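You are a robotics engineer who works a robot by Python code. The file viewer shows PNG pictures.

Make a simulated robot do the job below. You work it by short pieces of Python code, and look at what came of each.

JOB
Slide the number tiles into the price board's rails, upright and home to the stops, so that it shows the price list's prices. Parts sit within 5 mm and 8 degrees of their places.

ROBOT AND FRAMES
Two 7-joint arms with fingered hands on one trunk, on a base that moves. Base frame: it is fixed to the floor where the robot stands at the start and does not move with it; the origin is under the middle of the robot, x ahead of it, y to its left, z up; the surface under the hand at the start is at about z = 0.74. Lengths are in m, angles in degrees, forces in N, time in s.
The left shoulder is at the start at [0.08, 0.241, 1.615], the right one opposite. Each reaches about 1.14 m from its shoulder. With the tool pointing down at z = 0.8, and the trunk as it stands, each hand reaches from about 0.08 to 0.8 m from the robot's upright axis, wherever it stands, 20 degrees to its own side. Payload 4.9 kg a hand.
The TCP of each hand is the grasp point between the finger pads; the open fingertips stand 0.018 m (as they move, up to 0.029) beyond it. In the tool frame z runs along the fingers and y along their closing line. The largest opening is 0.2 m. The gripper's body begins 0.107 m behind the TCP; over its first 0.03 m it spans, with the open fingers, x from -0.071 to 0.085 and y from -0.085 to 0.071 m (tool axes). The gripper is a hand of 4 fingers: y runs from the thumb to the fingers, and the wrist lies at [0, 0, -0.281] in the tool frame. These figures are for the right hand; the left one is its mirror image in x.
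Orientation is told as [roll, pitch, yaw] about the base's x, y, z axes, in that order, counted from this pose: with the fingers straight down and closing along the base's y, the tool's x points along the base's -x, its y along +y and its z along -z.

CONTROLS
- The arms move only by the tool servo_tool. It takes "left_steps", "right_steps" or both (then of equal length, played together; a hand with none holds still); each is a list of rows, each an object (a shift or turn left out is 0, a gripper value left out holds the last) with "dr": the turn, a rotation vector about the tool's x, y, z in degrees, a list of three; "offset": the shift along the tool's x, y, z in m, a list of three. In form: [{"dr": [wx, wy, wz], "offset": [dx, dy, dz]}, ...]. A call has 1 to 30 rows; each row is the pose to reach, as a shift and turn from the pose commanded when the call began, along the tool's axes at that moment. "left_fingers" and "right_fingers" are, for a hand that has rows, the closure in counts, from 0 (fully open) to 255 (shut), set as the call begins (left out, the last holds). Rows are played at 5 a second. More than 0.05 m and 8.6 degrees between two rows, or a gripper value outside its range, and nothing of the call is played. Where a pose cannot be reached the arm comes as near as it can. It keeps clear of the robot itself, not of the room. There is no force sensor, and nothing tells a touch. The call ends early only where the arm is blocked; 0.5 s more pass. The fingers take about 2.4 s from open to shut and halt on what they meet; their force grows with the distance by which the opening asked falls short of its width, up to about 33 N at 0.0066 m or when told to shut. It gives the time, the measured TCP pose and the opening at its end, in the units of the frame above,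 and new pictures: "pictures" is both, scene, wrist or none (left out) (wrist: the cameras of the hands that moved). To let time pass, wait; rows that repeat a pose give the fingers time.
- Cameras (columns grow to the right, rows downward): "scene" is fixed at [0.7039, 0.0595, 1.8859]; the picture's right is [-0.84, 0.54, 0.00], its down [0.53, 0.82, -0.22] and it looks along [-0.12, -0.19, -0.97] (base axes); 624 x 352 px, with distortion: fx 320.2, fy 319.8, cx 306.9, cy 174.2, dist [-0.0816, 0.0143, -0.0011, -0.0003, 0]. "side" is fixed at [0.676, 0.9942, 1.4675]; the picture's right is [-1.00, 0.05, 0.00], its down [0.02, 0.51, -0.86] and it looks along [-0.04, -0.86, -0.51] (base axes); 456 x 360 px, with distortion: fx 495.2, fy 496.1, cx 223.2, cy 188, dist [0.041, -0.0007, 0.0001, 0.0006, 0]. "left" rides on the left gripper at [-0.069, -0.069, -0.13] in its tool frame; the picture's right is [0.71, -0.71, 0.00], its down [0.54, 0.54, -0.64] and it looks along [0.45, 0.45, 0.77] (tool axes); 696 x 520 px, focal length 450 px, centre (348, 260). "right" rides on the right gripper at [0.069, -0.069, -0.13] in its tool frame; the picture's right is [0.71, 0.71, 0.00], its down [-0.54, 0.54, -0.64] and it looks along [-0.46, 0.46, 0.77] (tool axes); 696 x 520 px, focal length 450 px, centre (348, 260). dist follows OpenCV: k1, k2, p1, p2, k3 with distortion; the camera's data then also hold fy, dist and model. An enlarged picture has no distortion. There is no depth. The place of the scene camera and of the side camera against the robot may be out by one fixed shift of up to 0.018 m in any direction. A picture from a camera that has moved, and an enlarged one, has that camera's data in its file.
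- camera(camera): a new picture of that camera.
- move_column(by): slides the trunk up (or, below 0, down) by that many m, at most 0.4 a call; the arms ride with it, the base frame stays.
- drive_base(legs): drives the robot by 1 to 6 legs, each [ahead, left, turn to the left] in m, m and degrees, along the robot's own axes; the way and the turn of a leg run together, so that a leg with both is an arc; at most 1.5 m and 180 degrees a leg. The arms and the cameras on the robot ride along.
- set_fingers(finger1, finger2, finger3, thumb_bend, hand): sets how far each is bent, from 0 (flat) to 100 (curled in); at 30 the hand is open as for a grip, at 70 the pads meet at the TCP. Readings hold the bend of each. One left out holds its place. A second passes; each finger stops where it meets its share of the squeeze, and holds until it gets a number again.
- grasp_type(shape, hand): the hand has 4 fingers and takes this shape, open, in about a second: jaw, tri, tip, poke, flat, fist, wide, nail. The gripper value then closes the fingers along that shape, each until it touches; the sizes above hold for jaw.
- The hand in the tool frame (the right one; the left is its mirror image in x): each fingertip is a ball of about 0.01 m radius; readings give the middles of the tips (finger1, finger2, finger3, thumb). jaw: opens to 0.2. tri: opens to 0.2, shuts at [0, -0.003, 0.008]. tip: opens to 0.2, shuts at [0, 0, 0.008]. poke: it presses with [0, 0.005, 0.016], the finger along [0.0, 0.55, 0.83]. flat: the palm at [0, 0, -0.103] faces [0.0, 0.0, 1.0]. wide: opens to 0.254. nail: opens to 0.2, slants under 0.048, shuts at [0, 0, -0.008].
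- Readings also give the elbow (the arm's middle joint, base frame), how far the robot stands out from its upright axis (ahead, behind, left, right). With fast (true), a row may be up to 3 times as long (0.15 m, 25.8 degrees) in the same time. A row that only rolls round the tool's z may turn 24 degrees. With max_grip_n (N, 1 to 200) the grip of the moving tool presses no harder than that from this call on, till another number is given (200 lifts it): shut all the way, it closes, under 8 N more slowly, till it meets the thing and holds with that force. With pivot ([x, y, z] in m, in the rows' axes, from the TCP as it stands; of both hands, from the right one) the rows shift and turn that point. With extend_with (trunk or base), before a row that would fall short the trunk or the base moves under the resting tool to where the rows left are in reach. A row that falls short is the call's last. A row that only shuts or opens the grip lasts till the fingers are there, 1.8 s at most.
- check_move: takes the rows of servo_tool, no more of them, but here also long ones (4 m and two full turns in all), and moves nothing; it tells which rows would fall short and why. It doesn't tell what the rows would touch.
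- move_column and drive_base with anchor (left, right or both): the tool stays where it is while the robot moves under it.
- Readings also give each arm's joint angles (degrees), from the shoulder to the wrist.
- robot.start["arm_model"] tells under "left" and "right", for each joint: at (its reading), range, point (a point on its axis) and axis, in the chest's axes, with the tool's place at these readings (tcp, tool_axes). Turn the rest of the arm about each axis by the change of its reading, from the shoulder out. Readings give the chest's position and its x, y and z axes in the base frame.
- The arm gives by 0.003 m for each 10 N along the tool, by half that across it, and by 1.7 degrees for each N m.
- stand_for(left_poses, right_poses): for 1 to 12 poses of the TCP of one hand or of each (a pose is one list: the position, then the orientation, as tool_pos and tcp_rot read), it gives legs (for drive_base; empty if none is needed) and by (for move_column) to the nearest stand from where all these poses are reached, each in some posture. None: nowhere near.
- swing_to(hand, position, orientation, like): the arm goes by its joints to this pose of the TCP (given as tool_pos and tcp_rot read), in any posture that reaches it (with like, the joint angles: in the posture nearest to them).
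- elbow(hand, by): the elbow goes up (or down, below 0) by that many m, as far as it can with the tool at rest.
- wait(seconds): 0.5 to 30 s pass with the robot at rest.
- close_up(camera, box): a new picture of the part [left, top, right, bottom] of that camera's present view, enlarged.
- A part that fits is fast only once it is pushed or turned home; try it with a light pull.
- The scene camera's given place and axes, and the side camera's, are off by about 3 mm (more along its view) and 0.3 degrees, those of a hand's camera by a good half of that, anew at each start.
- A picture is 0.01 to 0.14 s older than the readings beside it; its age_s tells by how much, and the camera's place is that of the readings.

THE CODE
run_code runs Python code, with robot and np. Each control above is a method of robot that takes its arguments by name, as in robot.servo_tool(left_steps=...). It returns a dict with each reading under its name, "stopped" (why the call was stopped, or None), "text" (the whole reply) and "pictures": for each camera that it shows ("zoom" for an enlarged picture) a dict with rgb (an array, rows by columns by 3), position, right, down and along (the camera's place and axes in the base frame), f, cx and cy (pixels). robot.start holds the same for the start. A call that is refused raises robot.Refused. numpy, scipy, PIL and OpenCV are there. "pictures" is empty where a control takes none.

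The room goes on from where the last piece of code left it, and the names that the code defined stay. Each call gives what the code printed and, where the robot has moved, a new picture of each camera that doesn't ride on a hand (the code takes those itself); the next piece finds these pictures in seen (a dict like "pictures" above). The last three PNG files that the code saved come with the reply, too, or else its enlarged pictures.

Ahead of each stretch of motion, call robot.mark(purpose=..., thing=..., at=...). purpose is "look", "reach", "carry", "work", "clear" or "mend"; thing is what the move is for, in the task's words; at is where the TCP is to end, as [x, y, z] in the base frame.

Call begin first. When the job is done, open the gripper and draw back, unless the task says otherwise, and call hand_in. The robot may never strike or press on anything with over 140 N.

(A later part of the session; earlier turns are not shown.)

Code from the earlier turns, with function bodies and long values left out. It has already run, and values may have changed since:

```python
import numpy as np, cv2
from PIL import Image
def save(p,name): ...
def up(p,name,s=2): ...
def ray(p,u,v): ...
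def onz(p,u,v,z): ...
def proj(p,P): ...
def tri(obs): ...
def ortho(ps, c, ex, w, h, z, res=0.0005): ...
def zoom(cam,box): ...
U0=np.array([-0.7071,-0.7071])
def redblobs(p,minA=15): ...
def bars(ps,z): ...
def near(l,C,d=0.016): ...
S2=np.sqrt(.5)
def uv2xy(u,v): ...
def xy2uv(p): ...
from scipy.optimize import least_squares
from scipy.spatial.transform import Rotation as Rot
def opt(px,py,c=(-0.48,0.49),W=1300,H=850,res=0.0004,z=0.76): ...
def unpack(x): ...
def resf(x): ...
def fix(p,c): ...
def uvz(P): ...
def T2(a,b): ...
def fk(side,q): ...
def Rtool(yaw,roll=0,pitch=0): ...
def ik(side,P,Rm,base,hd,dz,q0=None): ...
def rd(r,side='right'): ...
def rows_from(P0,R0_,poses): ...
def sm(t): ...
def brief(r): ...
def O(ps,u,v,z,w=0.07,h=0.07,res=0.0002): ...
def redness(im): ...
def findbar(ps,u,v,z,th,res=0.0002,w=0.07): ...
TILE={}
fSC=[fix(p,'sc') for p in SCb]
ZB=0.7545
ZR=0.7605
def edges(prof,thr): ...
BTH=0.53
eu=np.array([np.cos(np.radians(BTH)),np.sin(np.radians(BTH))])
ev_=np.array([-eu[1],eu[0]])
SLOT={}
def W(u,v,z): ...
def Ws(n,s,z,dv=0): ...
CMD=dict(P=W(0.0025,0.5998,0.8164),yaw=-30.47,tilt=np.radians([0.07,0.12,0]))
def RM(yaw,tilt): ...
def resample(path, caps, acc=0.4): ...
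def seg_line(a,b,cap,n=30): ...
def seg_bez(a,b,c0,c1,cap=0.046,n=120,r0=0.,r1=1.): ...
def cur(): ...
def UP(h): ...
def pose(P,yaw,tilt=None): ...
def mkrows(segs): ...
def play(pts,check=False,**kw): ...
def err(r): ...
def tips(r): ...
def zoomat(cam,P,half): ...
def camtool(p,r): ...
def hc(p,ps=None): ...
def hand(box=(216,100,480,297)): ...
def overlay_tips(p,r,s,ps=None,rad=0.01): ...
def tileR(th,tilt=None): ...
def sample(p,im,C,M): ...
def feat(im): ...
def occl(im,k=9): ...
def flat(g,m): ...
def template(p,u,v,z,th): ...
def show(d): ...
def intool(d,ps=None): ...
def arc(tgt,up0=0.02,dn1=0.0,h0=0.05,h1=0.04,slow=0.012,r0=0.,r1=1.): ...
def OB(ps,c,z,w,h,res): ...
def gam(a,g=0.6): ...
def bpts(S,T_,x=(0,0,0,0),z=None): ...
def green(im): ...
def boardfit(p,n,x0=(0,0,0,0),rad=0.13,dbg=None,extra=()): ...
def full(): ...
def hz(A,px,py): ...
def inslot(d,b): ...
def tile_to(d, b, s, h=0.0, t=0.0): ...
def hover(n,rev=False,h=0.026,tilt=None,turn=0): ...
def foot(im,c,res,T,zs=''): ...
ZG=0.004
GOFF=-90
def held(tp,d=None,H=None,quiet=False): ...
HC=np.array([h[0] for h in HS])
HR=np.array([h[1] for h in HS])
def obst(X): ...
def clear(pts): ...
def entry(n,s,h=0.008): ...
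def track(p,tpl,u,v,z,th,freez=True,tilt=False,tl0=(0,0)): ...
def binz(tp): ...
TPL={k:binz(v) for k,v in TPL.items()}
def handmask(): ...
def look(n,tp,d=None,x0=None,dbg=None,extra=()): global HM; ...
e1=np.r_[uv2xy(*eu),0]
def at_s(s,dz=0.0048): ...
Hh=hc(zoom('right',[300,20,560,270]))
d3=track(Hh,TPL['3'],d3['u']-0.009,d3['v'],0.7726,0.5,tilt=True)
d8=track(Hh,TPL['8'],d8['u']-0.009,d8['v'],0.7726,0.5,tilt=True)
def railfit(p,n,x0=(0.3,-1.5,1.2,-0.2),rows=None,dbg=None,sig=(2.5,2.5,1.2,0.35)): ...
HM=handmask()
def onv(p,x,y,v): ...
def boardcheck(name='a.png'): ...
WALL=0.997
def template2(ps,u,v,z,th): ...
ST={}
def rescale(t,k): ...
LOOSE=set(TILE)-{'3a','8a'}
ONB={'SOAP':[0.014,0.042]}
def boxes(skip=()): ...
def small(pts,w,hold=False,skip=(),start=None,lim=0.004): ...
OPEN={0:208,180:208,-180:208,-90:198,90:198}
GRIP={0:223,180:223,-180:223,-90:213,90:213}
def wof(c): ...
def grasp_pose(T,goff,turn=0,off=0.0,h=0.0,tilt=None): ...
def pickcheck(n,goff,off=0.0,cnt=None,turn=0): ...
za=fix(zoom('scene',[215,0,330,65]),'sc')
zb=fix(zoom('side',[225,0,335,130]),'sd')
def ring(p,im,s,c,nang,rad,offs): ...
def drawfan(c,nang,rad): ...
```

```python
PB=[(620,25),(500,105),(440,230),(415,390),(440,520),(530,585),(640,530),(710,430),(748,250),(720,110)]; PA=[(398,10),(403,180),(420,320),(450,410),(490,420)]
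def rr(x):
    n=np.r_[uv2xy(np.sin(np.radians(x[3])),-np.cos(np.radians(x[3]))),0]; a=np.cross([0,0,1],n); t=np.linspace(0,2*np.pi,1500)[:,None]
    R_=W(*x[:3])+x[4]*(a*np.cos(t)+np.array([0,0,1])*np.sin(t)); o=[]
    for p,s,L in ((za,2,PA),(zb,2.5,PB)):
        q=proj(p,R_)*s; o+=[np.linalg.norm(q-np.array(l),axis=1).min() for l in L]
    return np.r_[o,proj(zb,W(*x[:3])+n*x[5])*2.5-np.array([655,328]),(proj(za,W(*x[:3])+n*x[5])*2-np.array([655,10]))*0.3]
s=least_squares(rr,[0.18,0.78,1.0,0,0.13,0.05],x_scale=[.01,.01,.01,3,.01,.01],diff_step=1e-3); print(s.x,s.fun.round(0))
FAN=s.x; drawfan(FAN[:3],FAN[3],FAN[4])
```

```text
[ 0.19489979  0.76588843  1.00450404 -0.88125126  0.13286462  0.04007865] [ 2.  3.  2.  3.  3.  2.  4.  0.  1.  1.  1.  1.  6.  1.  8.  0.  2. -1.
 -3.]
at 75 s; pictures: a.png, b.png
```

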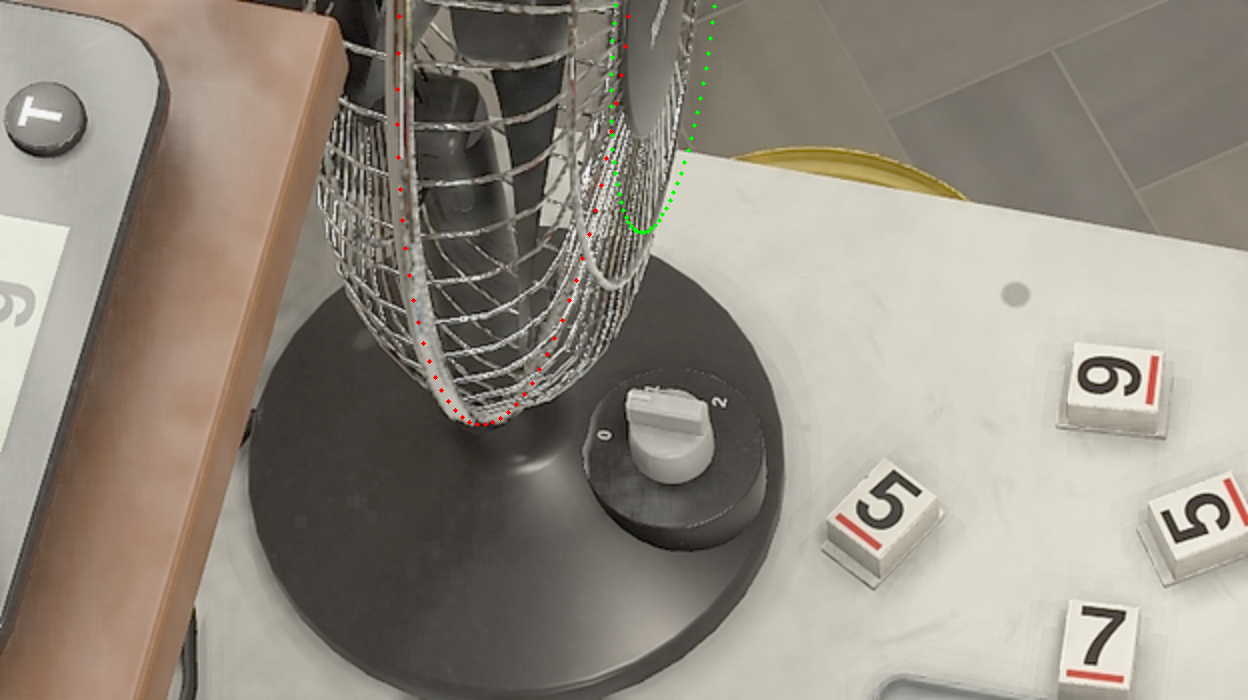

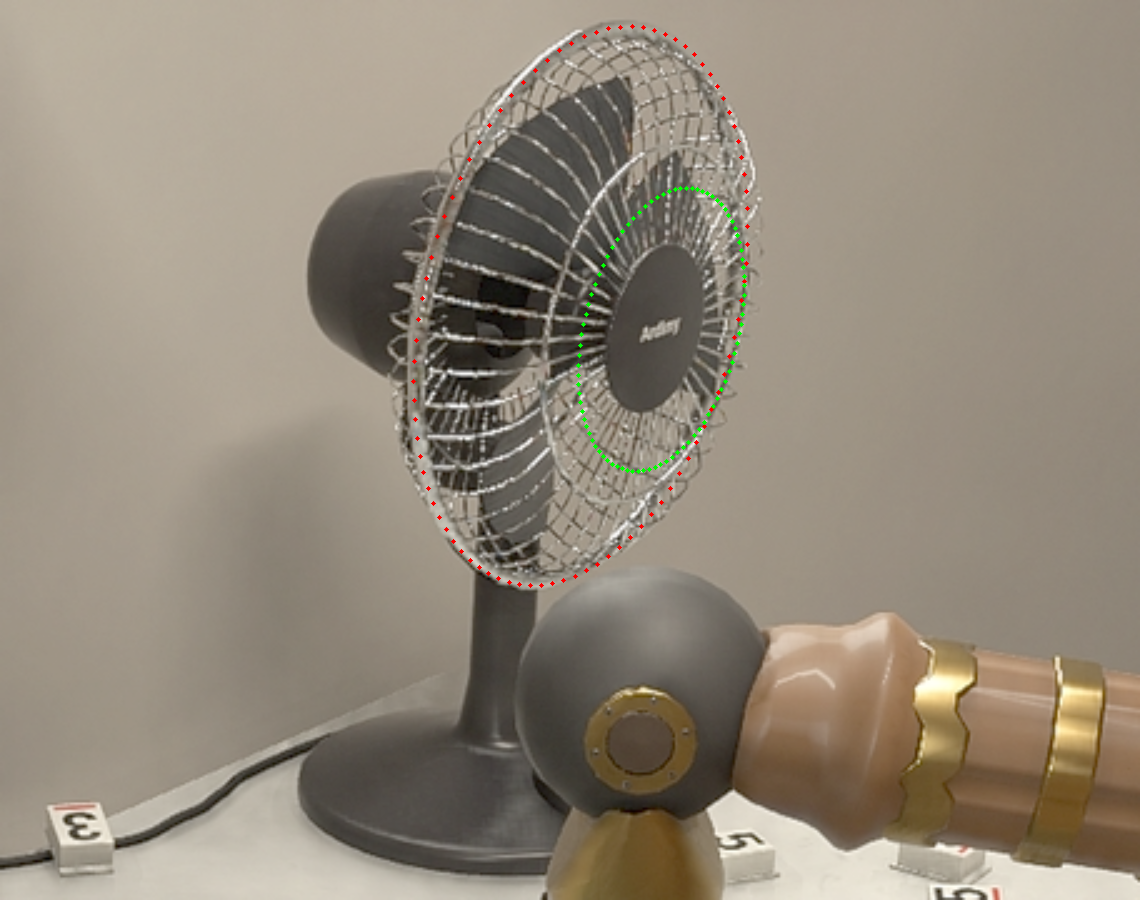

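```python
def obst(X):
    u,v,z=-(X[:,0]+X[:,1])*S2,(X[:,0]-X[:,1])*S2,X[:,2]; o={}
    def sd(A): return np.linalg.norm(np.maximum(A,0),axis=1)+np.minimum(A.max(1),0)
    o['sign']=sd(np.c_[(0.672+0.58*(z-0.74)-v)*0.865,np.maximum(u+0.340,-0.775-u),z-1.005])
    o['wall']=WALL-v
    o['plug']=np.minimum(sd(np.c_[abs(u+0.115)-0.018,0.962-v,abs(z-0.874)-0.02]),sd(np.c_[abs(u+0.115)-0.044,0.987-v,abs(z-0.873)-0.044]))
    cyl=lambda cu,cv,r,top:sd(np.c_[np.hypot(u-cu,v-cv)-r,z-top])
    o['fanbase']=np.minimum.reduce([cyl(0.186,0.805,0.104,0.758),cyl(0.186,0.805,0.07,0.772),cyl(0.205,0.75,0.04,0.81),cyl(0.186,0.81,0.025,0.95)])
    rad=np.hypot(u-0.195,z-1.0045); o['cage']=np.minimum(sd(np.c_[rad-0.112,abs(v-0.766)-0.018])-0.026,sd(np.c_[rad-0.055,abs(v-0.85)-0.07]))
    o['shelf']=sd(np.c_[0.71-v,1.2-z,u+0.04]); o['trunk']=np.hypot(u+0.328,v-0.009)-0.19
    return o
HB=(216,100,480,297)
def safe(pts,w,hold=False,skip=(),ok=()):
    a=clear(pts); b=small(pts,w,hold,skip); print('rows',len(pts),'big',a,'small',b)
    assert all(v[0]>0.008 for k,v in a.items() if k not in ok) and all(v[0]>0 for k,v in b.items() if k not in ok), 'too close'
ST_=dict()
def reach(n,goff,row,turn=0,off=0.0,cnt=None,release=False,h=0.021,up0=0.02,ok=(),via=None,h0=0.04,h1=0.04,r0=0.,r1=1.,tilt=None):
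    global GOFF
    cnt=cnt or OPEN[goff]; tgt=grasp_pose(TILE[n],goff,turn,off,h,tilt)
    segs=via(tgt) if via else arc(tgt,up0=up0,dn1=0.0,h0=h0,h1=h1,r0=r0,r1=r1)
    pts=([cur()] if release else [])+mkrows(segs); safe(pts[2:],wof(cnt),ok=ok+('board',)+tuple(k for k in boxes() if release and k.split(' ',1)[-1].startswith(ST_['row']))+tuple(k for k in boxes() if release and k.startswith(ST_['row'])))
    robot.mark(purpose='reach',thing=f'number tile {n[0]} for {row}',at=list(tgt[0]-UP(h)))
    r=play(pts,right_fingers=cnt); GOFF=goff; ST_.update(n=n,goff=goff,turn=turn,off=off,cnt=cnt,row=row,tilt=tilt); print(err(r),tips(r),r['right_fingertips'][0])
    T=TILE[n]; d=held(TPL[n[0]],dict(T)); ST_['d']=d
    dv=np.hypot(d['u']-T['u'],d['v']-T['v']); print('against the map',round((d['u']-T['u'])*1000,1),round((d['v']-T['v'])*1000,1),round((d['z']-T['z'])*1000,1),round(d['th']-T['th'],1))
    assert d['rms']<0.16 and dv<0.005 and abs(d['z']-T['z'])<0.003, 'tile not as mapped'
    return d
def descend():
    d=ST_['d']; T=dict(d); T['z']=0.6*d['z']+0.4*TILE[ST_['n']]['z']
    g=grasp_pose(T,ST_['goff'],ST_['turn'],ST_['off'],0.0003,ST_['tilt']); r=play(mkrows(seg_line(cur(),g,0.008))); print(err(r),tips(r))
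    d=held(TPL[ST_['n'][0]],d); q=intool(d)*1000; ST_['d']=d
    assert d['rms']<0.16 and 1.8<q[2]<5.9 and abs(q[1])<2.6, 'not seated between the pads'
def carry(s,h=0.010,up0=0.018,ok=(),turn=0,h0=0.045,h1=0.04,via=None,r0=0.,r1=1.,grip=None):
    n,row=ST_['n'],ST_['row']; tgt=entry(row,s,h); tgt=pose(tgt[0]-Rtool(tgt[1])@np.array([-ST_['off'],0,0]),tgt[1]+turn)
    pts=[cur()]+mkrows(via(tgt) if via else arc(tgt,up0=up0,dn1=0.006,h0=h0,h1=h1,r0=r0,r1=r1)); LOOSE.discard(n)
    a=clear(pts); b=small(pts[4:],wof(GRIP[GOFF]),True,start=pts[3]); b1=small(pts[1:4],wof(GRIP[GOFF]),False); print('rows',len(pts),'big',a,'small',b,b1)
    if not(all(v[0]>0.008 for k,v in a.items() if k not in ok) and all(v[0]>0 for k,v in b.items() if k not in ok)): LOOSE.add(n); raise AssertionError('too close')
    robot.mark(purpose='carry',thing=f'number tile {n[0]} to the {row} rails',at=list(tgt[0]-UP(h)))
    r=play(pts,right_fingers=grip or GRIP[GOFF]); print(err(r),tips(r))
    r=robot.set_fingers(finger1=0,finger3=0,hand='right'); print(r['right_fingertips'])
    return sight(row,TPL[n[0]])
def sight(row,tp,d=None):
    global HM
    if d is None:
        P=CMD['P']+RM(CMD['yaw'],CMD['tilt'])@np.array([-ST_['off'],0,0.003]); uv=xy2uv(P); d=dict(u=uv[0],v=uv[1],z=P[2],th=CMD['yaw']+45-GOFF)
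    d=held(tp,d); F_=full(); HM=handmask()
    def hide(C,M):
        cs=np.array([C+M@np.array([x,y*(1 if z==0 else 1.22),z]) for x in(-.016,.016) for y in(-.02,.02) for z in(0,-.017)]); cv2.fillConvexPoly(HM,cv2.convexHull((proj(F_,cs)*1.5).astype(np.int32)),0)
    hide(W(d['u'],d['v'],d['z']),tileR(d['th']))
    for k,ss in ONB.items():
        for s in ss:
            C=Ws(k,s,ZB+0.0175)
            if (C-F_['position'])@F_['along']>0.05: hide(C,tileR(BTH))
    x0=ST_.get(('x',GOFF),(0.5,-0.5,1.0,0) if GOFF==-90 else (1.3,0.6,0.8,0)); b=railfit(F_,row,x0=x0,dbg='a.png'); b['F']=F_; q,a=inslot(d,b); a=(a+180)%360-180
    print('rails',b['x'].round(2),round(b['rms'],2),b['n'],'| tile s,t,h',q.round(2),'yaw',round(a,2)); ST_.update(d=d,b=b); return d,b
a=cur(); back=pose(a[0]+e1*0.004+UP(0.016),a[1])
robot.mark(purpose='clear',thing='SOAP row',at=list(back[0])); r=play(mkrows(seg_bez(a,back,e1*0.003,UP(-0.005),cap=0.012)))
d=reach('4a',0,'FLOUR',up0=0.004); up(d['H'],'b.png',1.5); sc=boardcheck('c.png')
```

```text
rows 12 big {} small {}
t79.4 err uvz mm [0.7 1.4 0.3] rot [-0.14  0.   -0.13] q [4.5, 10.0, 15.3, 87.7, -2.7, -97.2, -94.8] chest z 1.4857 f2 [0.0008, 0.0275, 0.0078] th [0.0002, -0.028, 0.0078] bend [0.0, 63.0, 0.0, 63.0] w 0.037 [0.1437, -0.0003, -0.0108]
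tile u=-85.53 v=674.47 z=755.21 th=-0.41 tilt=[-0.12  0.14] rms=0.062 vis=0.91 in tool [ 1.4  0.3 26.1]
against the map -0.3 -1.4 -1.1 0.2
at 79 s; pictures: scene, side, b.png, c.png
```

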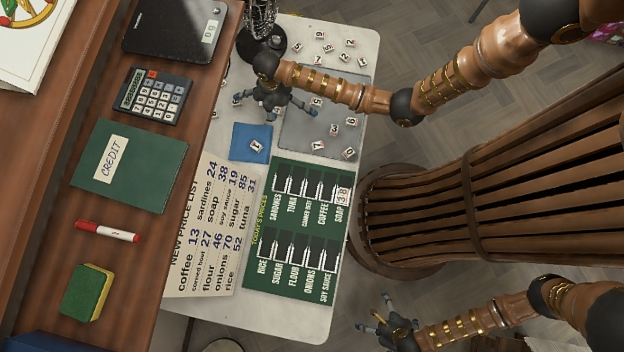

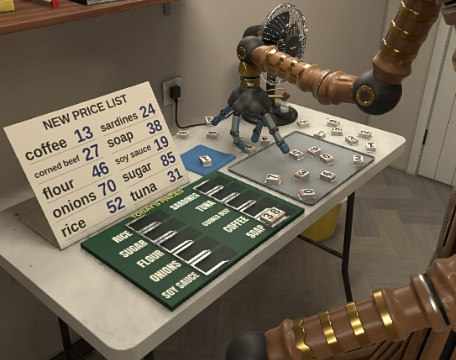

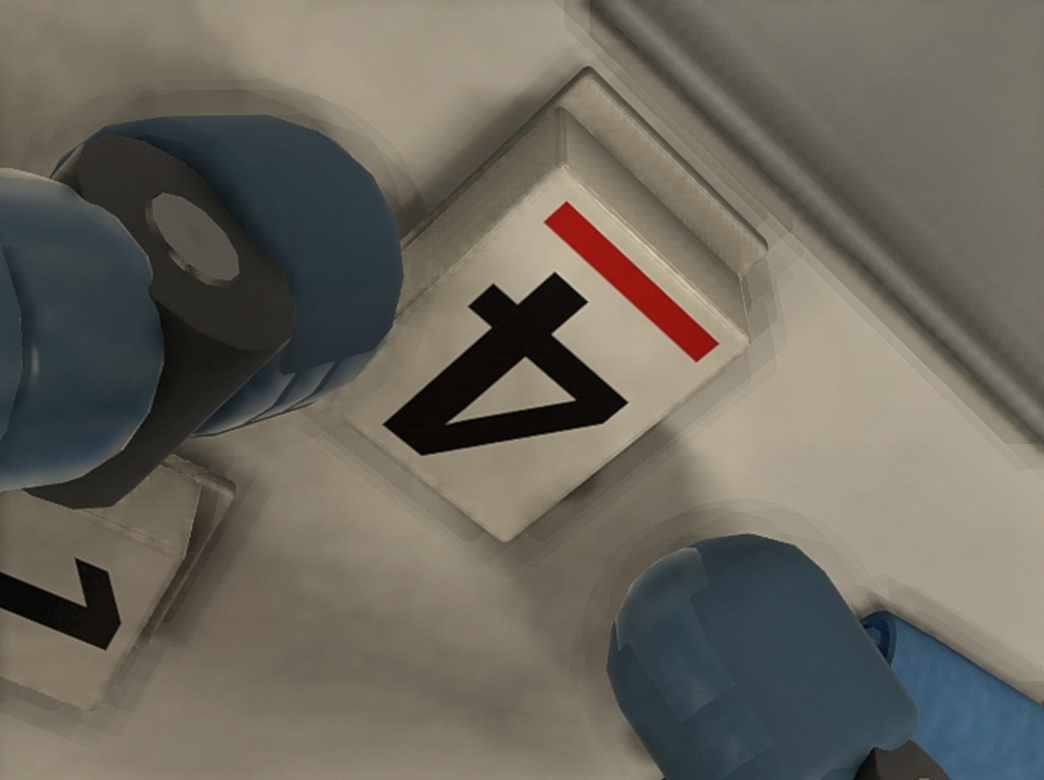

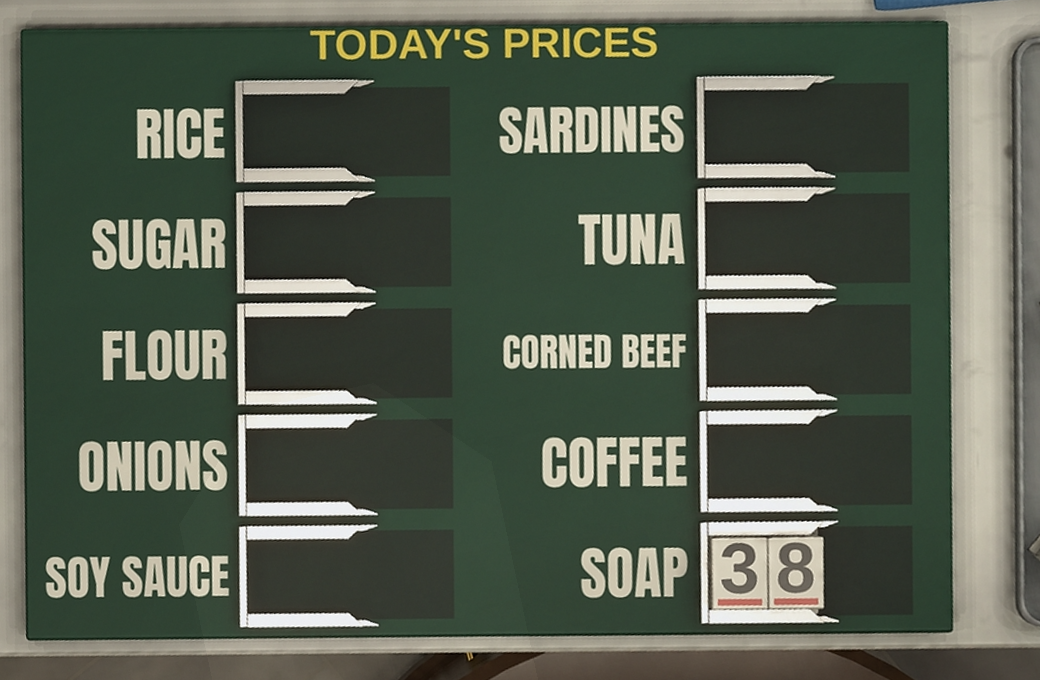

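```python
UH=np.array([-S2,-S2,0]); VH=np.array([S2,-S2,0])
def carry(s,h=0.010,up0=0.018,ok=(),turn=0,h0=0.045,h1=0.04,via=None,r0=0.,r1=1.,grip=None,newtilt=None):
    n,row=ST_['n'],ST_['row']; tgt=entry(row,s,h); y=tgt[1]+turn
    tl=Rot.from_euler('z',y-CMD['yaw'],degrees=True).apply(CMD['tilt']) if newtilt is None else newtilt
    tgt=pose(tgt[0]+Rtool(y)@np.array([ST_['off'],0,0]),y,tl)
    pts=[cur()]+mkrows(via(tgt) if via else arc(tgt,up0=up0,dn1=0.006,h0=h0,h1=h1,r0=r0,r1=r1)); LOOSE.discard(n)
    a=clear(pts); b=small(pts[4:],wof(GRIP[GOFF]),True,start=pts[3]); b1=small(pts[1:4],wof(GRIP[GOFF]),False); print('rows',len(pts),'big',a,'small',b,b1)
    if not(all(v[0]>0.008 for k,v in a.items() if k not in ok) and all(v[0]>0 for k,v in b.items() if k not in ok)): LOOSE.add(n); raise AssertionError('too close')
    robot.mark(purpose='carry',thing=f'number tile {n[0]} to the {row} rails',at=list(tgt[0]-UP(h)))
    r=play(pts,right_fingers=grip or GRIP[GOFF]); print(err(r),tips(r))
    r=robot.set_fingers(finger1=0,finger3=0,hand='right'); print(r['right_fingertips'])
    return sight(row,TPL[n[0]])
ST_['tilt']=np.radians(2)*UH
descend()
d,b=carry(0.088); up(zoomat('side',CMD['P']+UP(0.03),70),'c.png',2.5)
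```

```text
t80.7 err uvz mm [-0.5  0.6 -0.7] rot [ 0.34 -0.06 -0.18] q [4.5, 8.4, 15.2, 86.5, -1.8, -92.7, -94.5] chest z 1.4857 f2 [0.0008, 0.0275, 0.0078] th [0.0002, -0.028, 0.0078] bend [0.0, 63.0, 0.0, 63.0] w 0.0369
tile u=-85.51 v=675.54 z=756.55 th=-0.19 tilt=[-0.12 -0.27] rms=0.059 vis=0.91 in tool [-1.  -0.   3.4]
rows 16 big {'sign': (0.002, 10)} small {} {}
Traceback (most recent call last):
  File "code66", line 16, in <module>
    d,b=carry(0.088); up(zoomat('side',CMD['P']+UP(0.03),70),'c.png',2.5)
        ~~~~~^^^^^^^
  File "code66", line 9, in carry
    if not(all(v[0]>0.008 for k,v in a.items() if k not in ok) and all(v[0]>0 for k,v in b.items() if k not in ok)): LOOSE.add(n); raise AssertionError('too close')
                                                                                                                                   ^^^^^^^^^^^^^^^^^^^^^^^^^^^^^^^^^
AssertionError: too close
at 81 s; pictures: scene, side, 393_zoom.png
```

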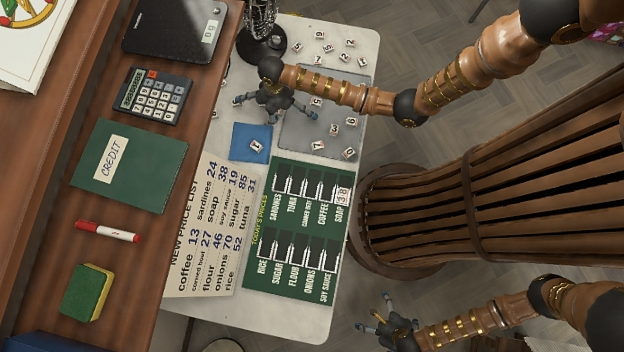

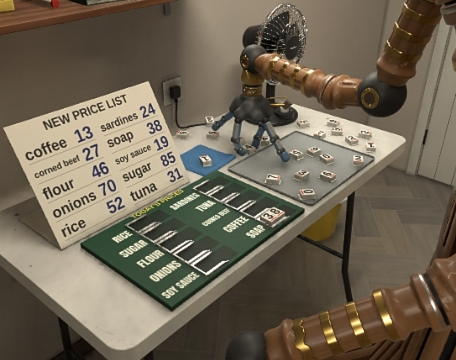

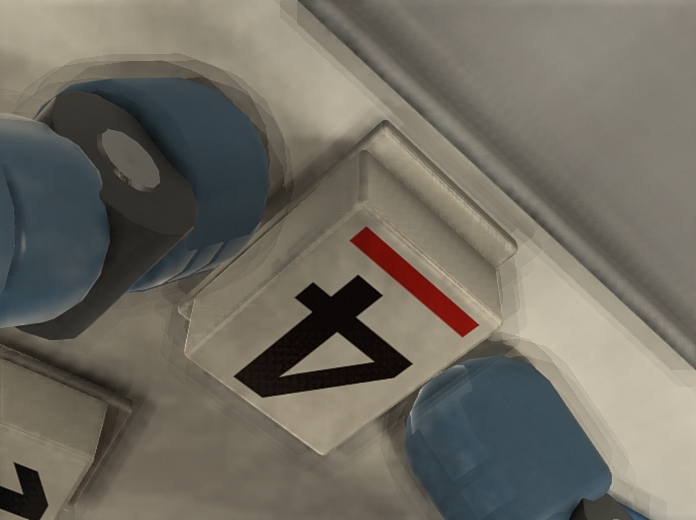

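```python
def arc(tgt,up0=0.02,dn1=0.0,h0=0.05,h1=0.04,slow=0.012,r0=0.,r1=1.,bow=None):
    a=cur(); a1=(a[0]+UP(up0),a[1],a[2]); b1=(tgt[0]+UP(dn1),tgt[1],tgt[2])
    def make(bw):
        s=seg_line(a,a1,slow) if up0>0 else []
        mid=seg_bez(a1,b1,UP(h0),UP(h1),r0=r0,r1=r1); n=len(mid)
        for i,((P,y,t),c) in enumerate(mid):
            f=sm((i+1)/n); s.append(((P-VH*bw*4*f*(1-f),y,t),c))
        if dn1>0: s+=seg_line(b1,tgt,slow)
        return s
    if bow is not None: return make(bow)
    def worst(pts):
        c=clear(pts); return min([v[0] for v in c.values()]+[0.05])
    ends=min(worst([a]),min((dd-HR).min() for dd in obst(tgt[0]+HC@RM(tgt[1],tgt[2]).T).values())); want=min(0.03,ends-0.003); best=None
    for bw in (0,0.02,0.04,0.06,0.08,0.11,0.14):
        s=make(bw); w=worst(mkrows(s))
        if best is None or w>best[0]: best=(w,s,bw)
        if w>=want: break
    if best[2]: print('bow',best[2])
    return best[1]
d,b=carry(0.088); up(zoomat('side',CMD['P']+UP(0.03),70),'c.png',2.5)
```

```text
bow 0.04
rows 16 big {'sign': (0.032, 10)} small {} {}
t85.5 err uvz mm [-1.2 -0.5  0.3] rot [-0.01 -0.13 -0.03] q [-25.2, 9.6, -14.1, 88.5, 0.7, -96.5, -36.7] chest z 1.4853 f2 [-0.0002, 0.0229, 0.0081] th [0.0005, -0.0218, 0.0084] bend [22.0, 65.0, 22.0, 65.0] w 0.0253
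[[0.1389, 0.0003, -0.0101], [-0.0002, 0.0229, 0.0081], [-0.1388, 0.0, -0.0102], [0.0005, -0.0218, 0.0084]]
tile u=-529.98 v=485.69 z=781.41 th=0.52 tilt=[-0.04 -1.43] rms=0.059 vis=0.91 in tool [-1.1  0.8  3.5]
rails [ 2.67  0.98  1.55 -0.08] 0.14 154 | tile s,t,h [85.82  0.87 25.37] yaw 0.07
at 87 s; pictures: scene, side, a.png, c.png
```

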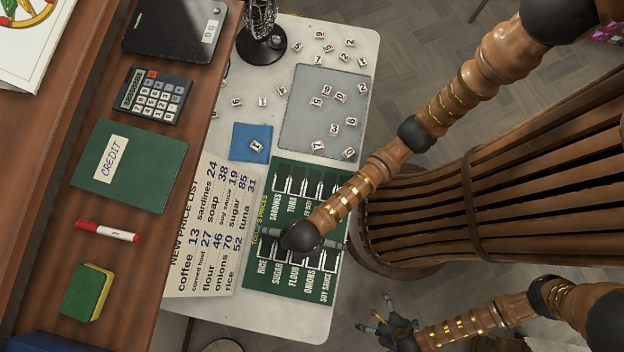

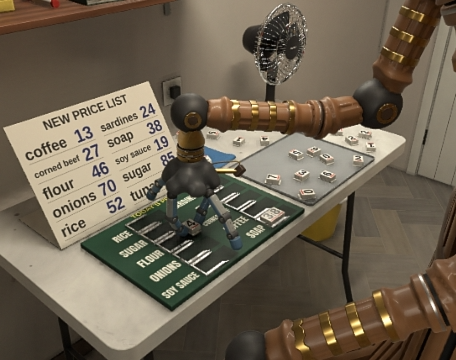

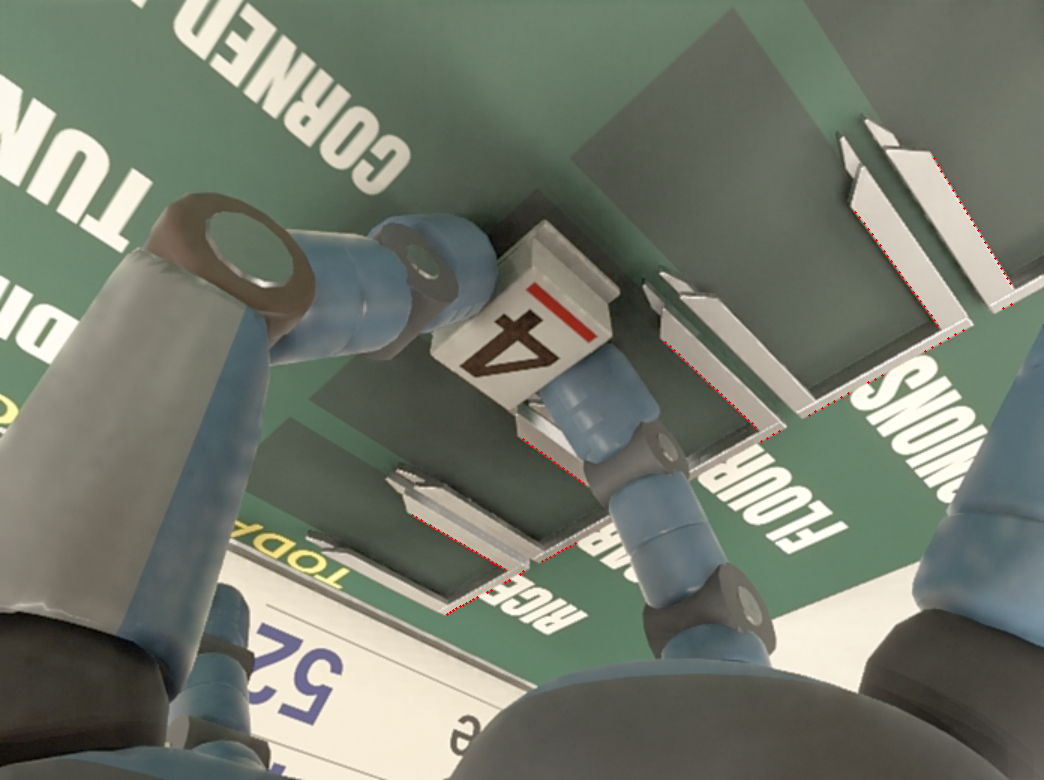

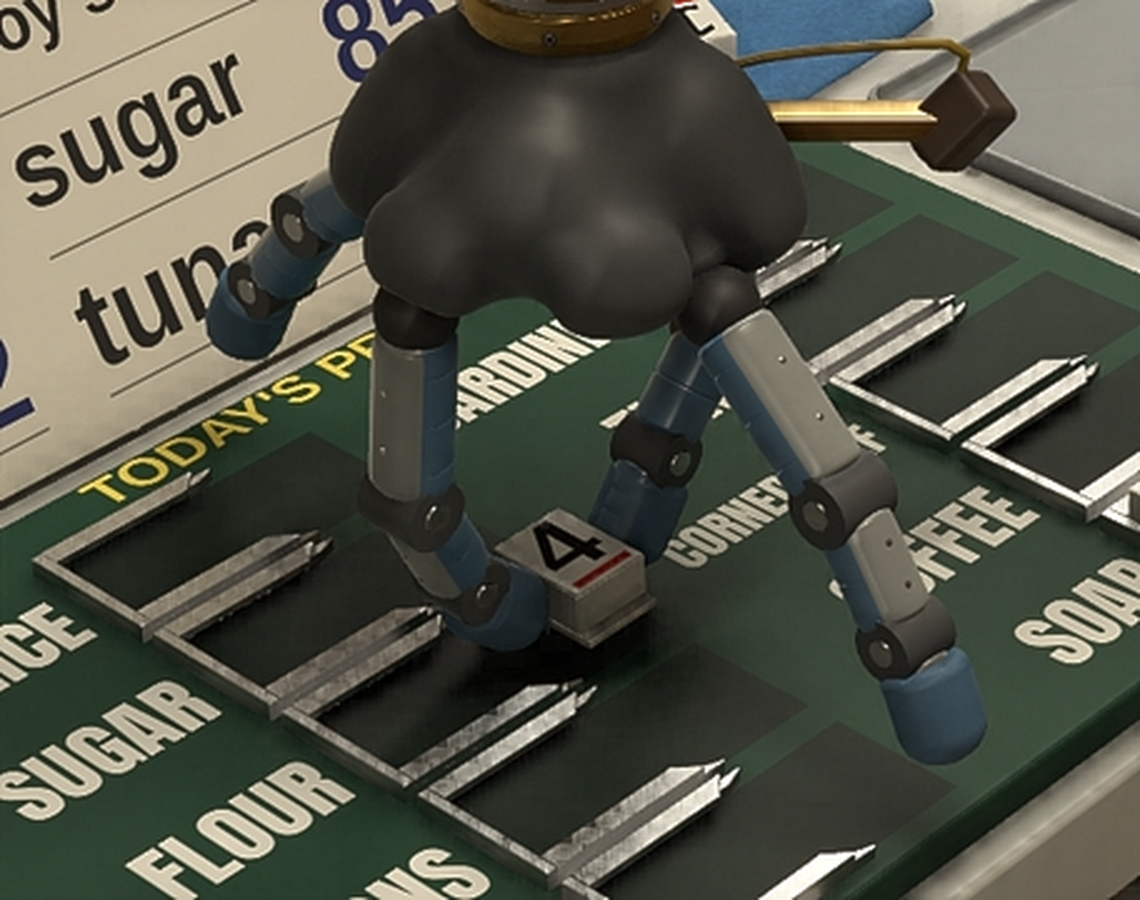

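```python
def slide(s_end,h=0.0002,s_dn=None):
    d,b=ST_['d'],ST_['b']; s0=inslot(d,b)[0][0]/1000; s_dn=s0-0.001 if s_dn is None else s_dn
    p1=tile_to(d,b,s_dn,h+0.0002); a=cur(); segs=seg_bez(a,p1,np.r_[(p1[0]-a[0])[:2]*0.5,-0.002],UP(0.003),cap=0.005)
    if s_end<s_dn-0.001: segs+=seg_line(p1,tile_to(d,b,s_end,h),0.010)
    r=play(mkrows(segs)); print(err(r),tips(r))
    ST_[('x',GOFF)]=tuple(0.5*np.array(b['x'])+0.5*np.array(ST_.get(('x',GOFF),b['x'])))
    return sight(ST_['row'],TPL[ST_['n'][0]])
d,b=slide(0.044); up(d['H'],'b.png',1.5)
```

```text
t88.3 err uvz mm [ 6.8 -0.3  2.7] rot [-0.51  0.64 -0.29] q [-27.8, 14.1, -15.3, 81.8, 1.6, -95.0, -32.9] chest z 1.4858 f2 [0.001, 0.0195, 0.0068] th [0.0005, -0.0324, 0.0119] bend [6.0, 66.0, 5.0, 63.0] w 0.1297
tile u=-572.43 v=486.09 z=768.89 th=11.67 tilt=[13.15 37.3 ] rms=0.488 vis=0.79 in tool [-2.5  1.4  8. ]
rails [1.68 0.83 0.72 0.06] 0.14 106 | tile s,t,h [44.37  1.81 13.67] yaw 11.08
at 88 s; pictures: scene, side, a.png, b.png
```

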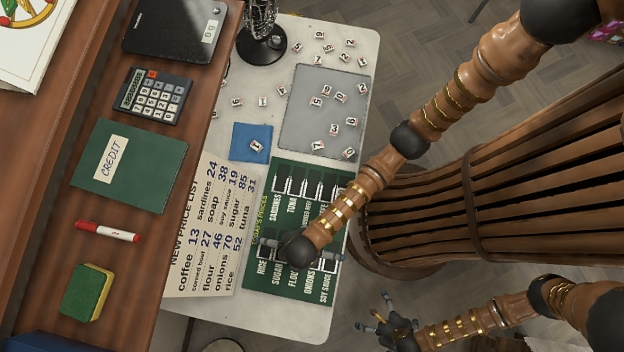

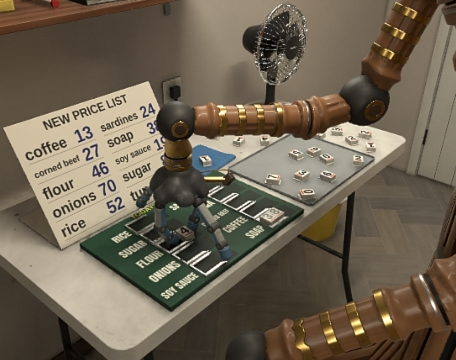

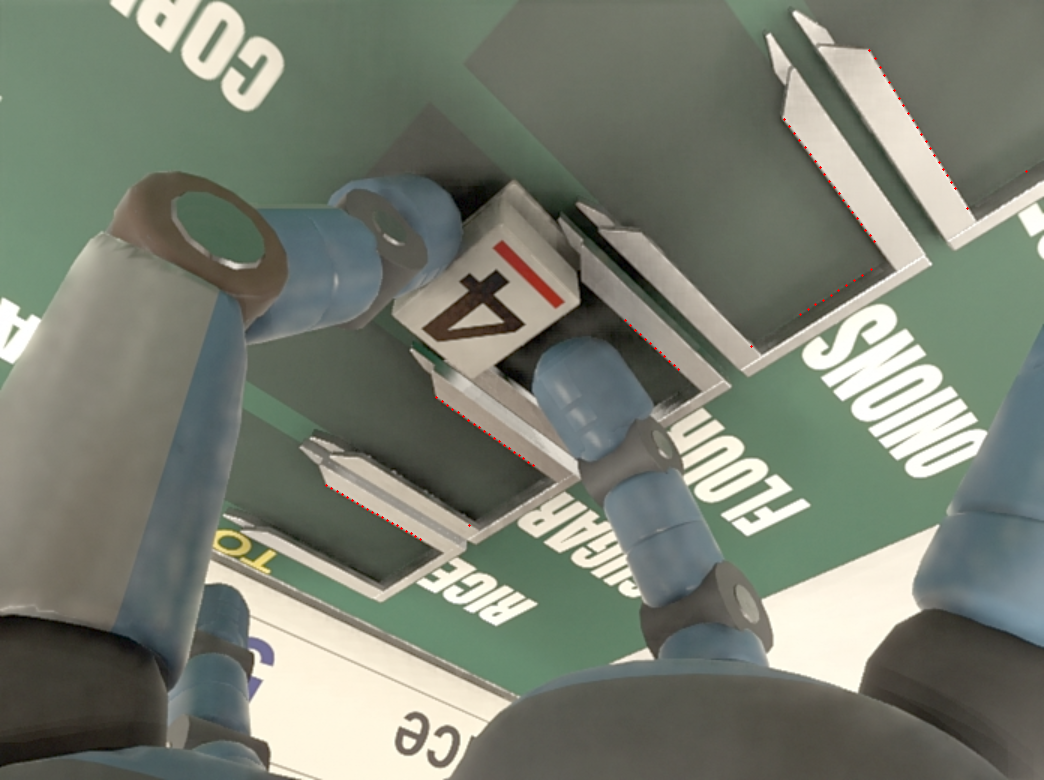

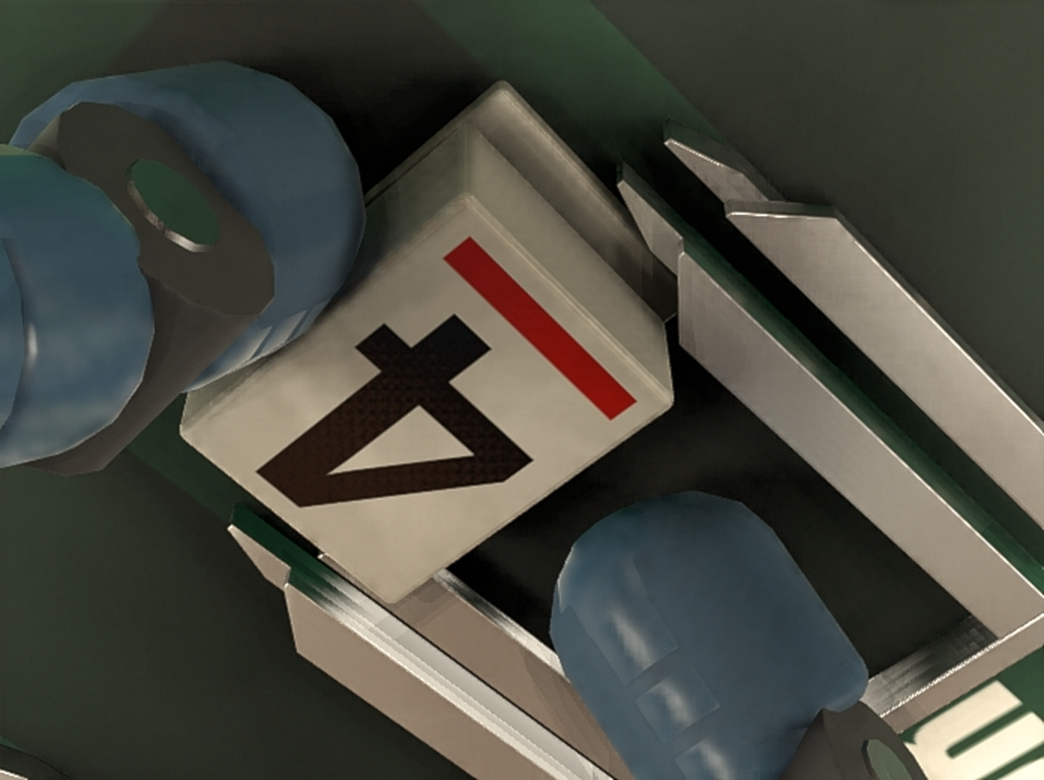

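```python
dj=held(TPL['4'],dict(u=-0.555,v=0.4845,z=0.772,th=0.5))
HM=handmask(); bj=railfit(b['F'],'FLOUR',x0=(-5,1,-0.5,0),sig=(5,3,3,0.5),dbg='a.png'); print(bj['x'],bj['rms'],bj['n'],inslot(dj,bj))
up(hc(zoom('right',[335,125,435,200])),'b.png',1.5); up(zoomat('side',Ws('FLOUR',0.06,0.765),38),'c.png',2.5)
```

```text
tile u=-559.01 v=483.73 z=771.70 th=-2.81 tilt=[ 1.24 -1.07] rms=0.055 vis=0.91 in tool [ -0.2 -12.    5.1]
[-7.0297872   0.7712944   0.80155458  0.123864  ] 0.1376797520814314 197 (array([66.47272085, -0.71784231, 16.39472585]), np.float64(-3.459112023093505))
at 88 s; pictures: a.png, b.png, c.png
```

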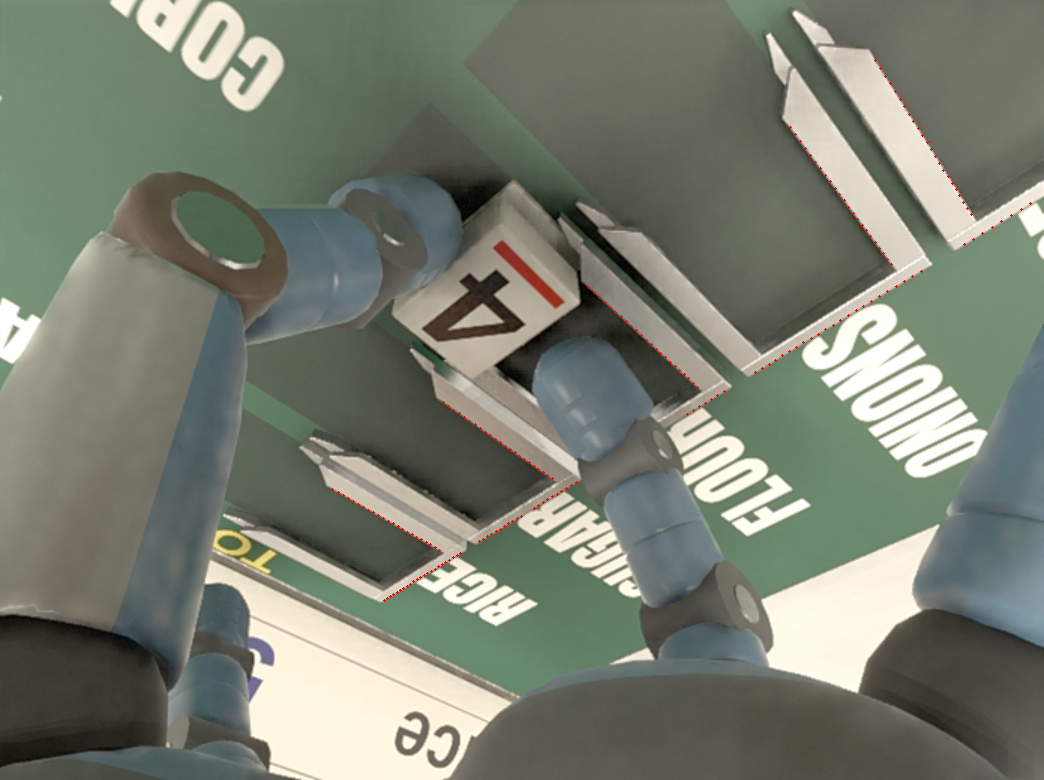

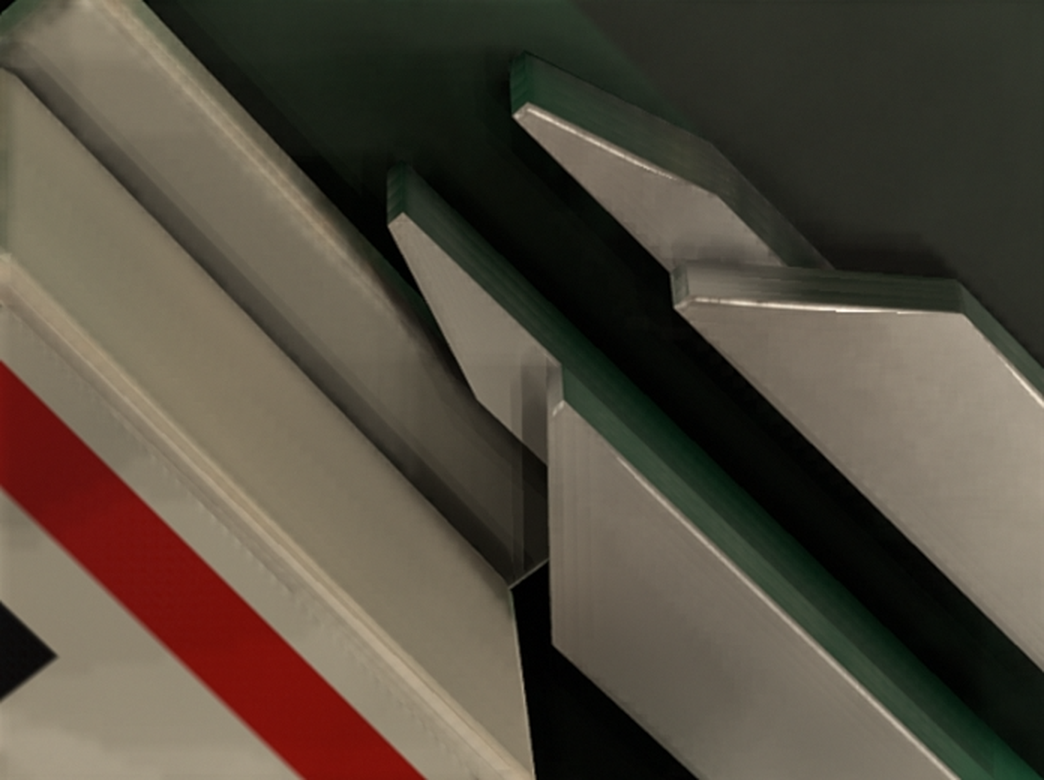

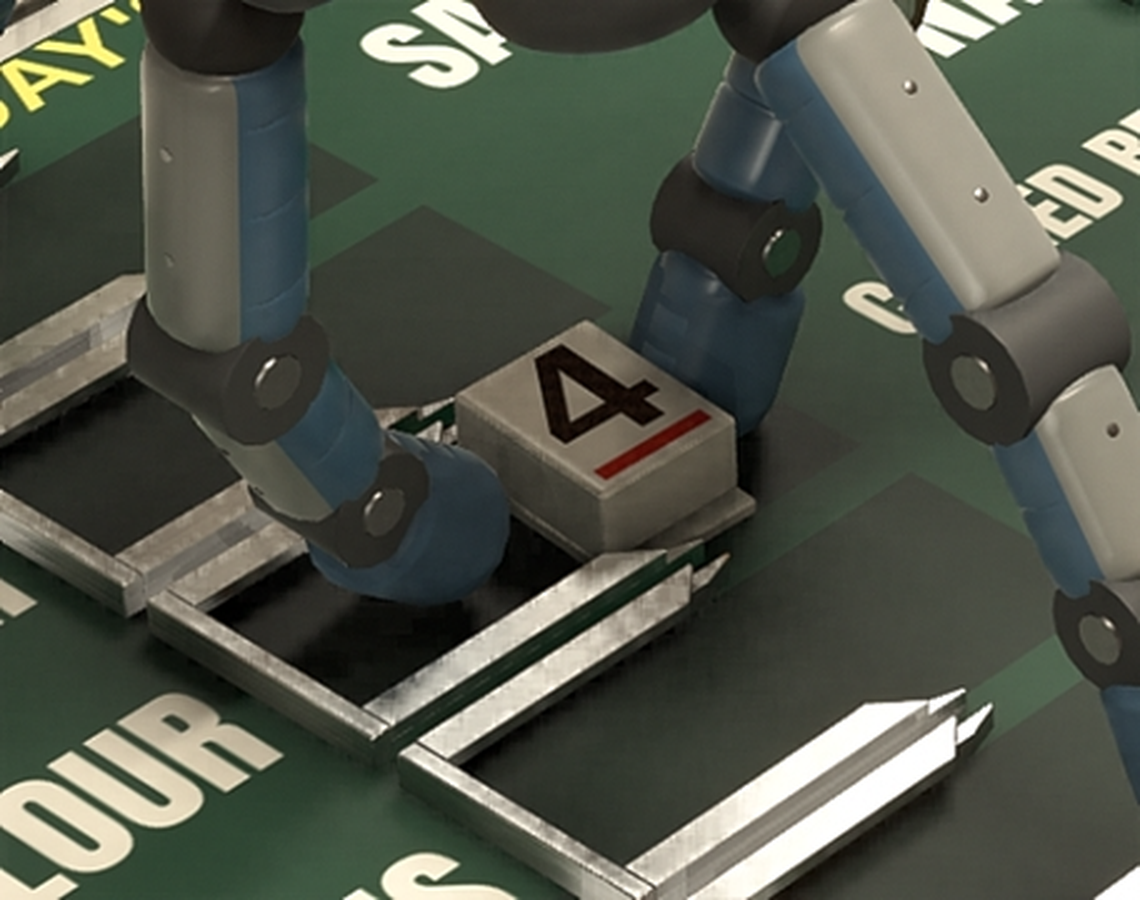

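```python
a=cur(); tgt=pose(a[0]+e1*0.0215+UP(0.0008),a[1],a[2])
robot.mark(purpose='mend',thing='number tile 4, jammed at the FLOUR lips: ease off and let it lie flat',at=list(tgt[0]))
r=play(mkrows(seg_line(a,tgt,0.012)),right_fingers=208); print(err(r),tips(r))
d,b=sight('FLOUR',TPL['4']); up(d['H'],'b.png',1.5)
sc=[fix(zoom('scene',[x,y,x+104,y+58]),'sc') for x in (220,285) for y in range(130,300,48)]
Image.fromarray(ortho(sc,uv2xy(-0.48,0.49),U0,0.52,0.34,ZB,0.0005)//2+ortho(fSC,uv2xy(-0.48,0.49),U0,0.52,0.34,ZB,0.0005)//2).save('c.png')
```

```text
t89.3 err uvz mm [ 0.6  0.6 -0.8] rot [ 0.2  -0.2   0.05] q [-26.3, 11.7, -14.8, 84.8, 1.3, -94.8, -34.9] chest z 1.4854 f2 [0.0002, 0.028, 0.0078] th [-0.0006, -0.0283, 0.0081] bend [0.0, 63.0, 0.0, 62.0] w 0.0374
tile u=-553.43 v=484.55 z=772.36 th=0.20 tilt=[-0.24 -0.14] rms=0.059 vis=0.91 in tool [-0.9  3.9  5.3]
rails [ 0.22  0.36  1.92 -0.2 ] 0.14 167 | tile s,t,h [64.81  0.51 15.94] yaw -0.14
at 89 s; pictures: scene, side, a.png, b.png, c.png
```

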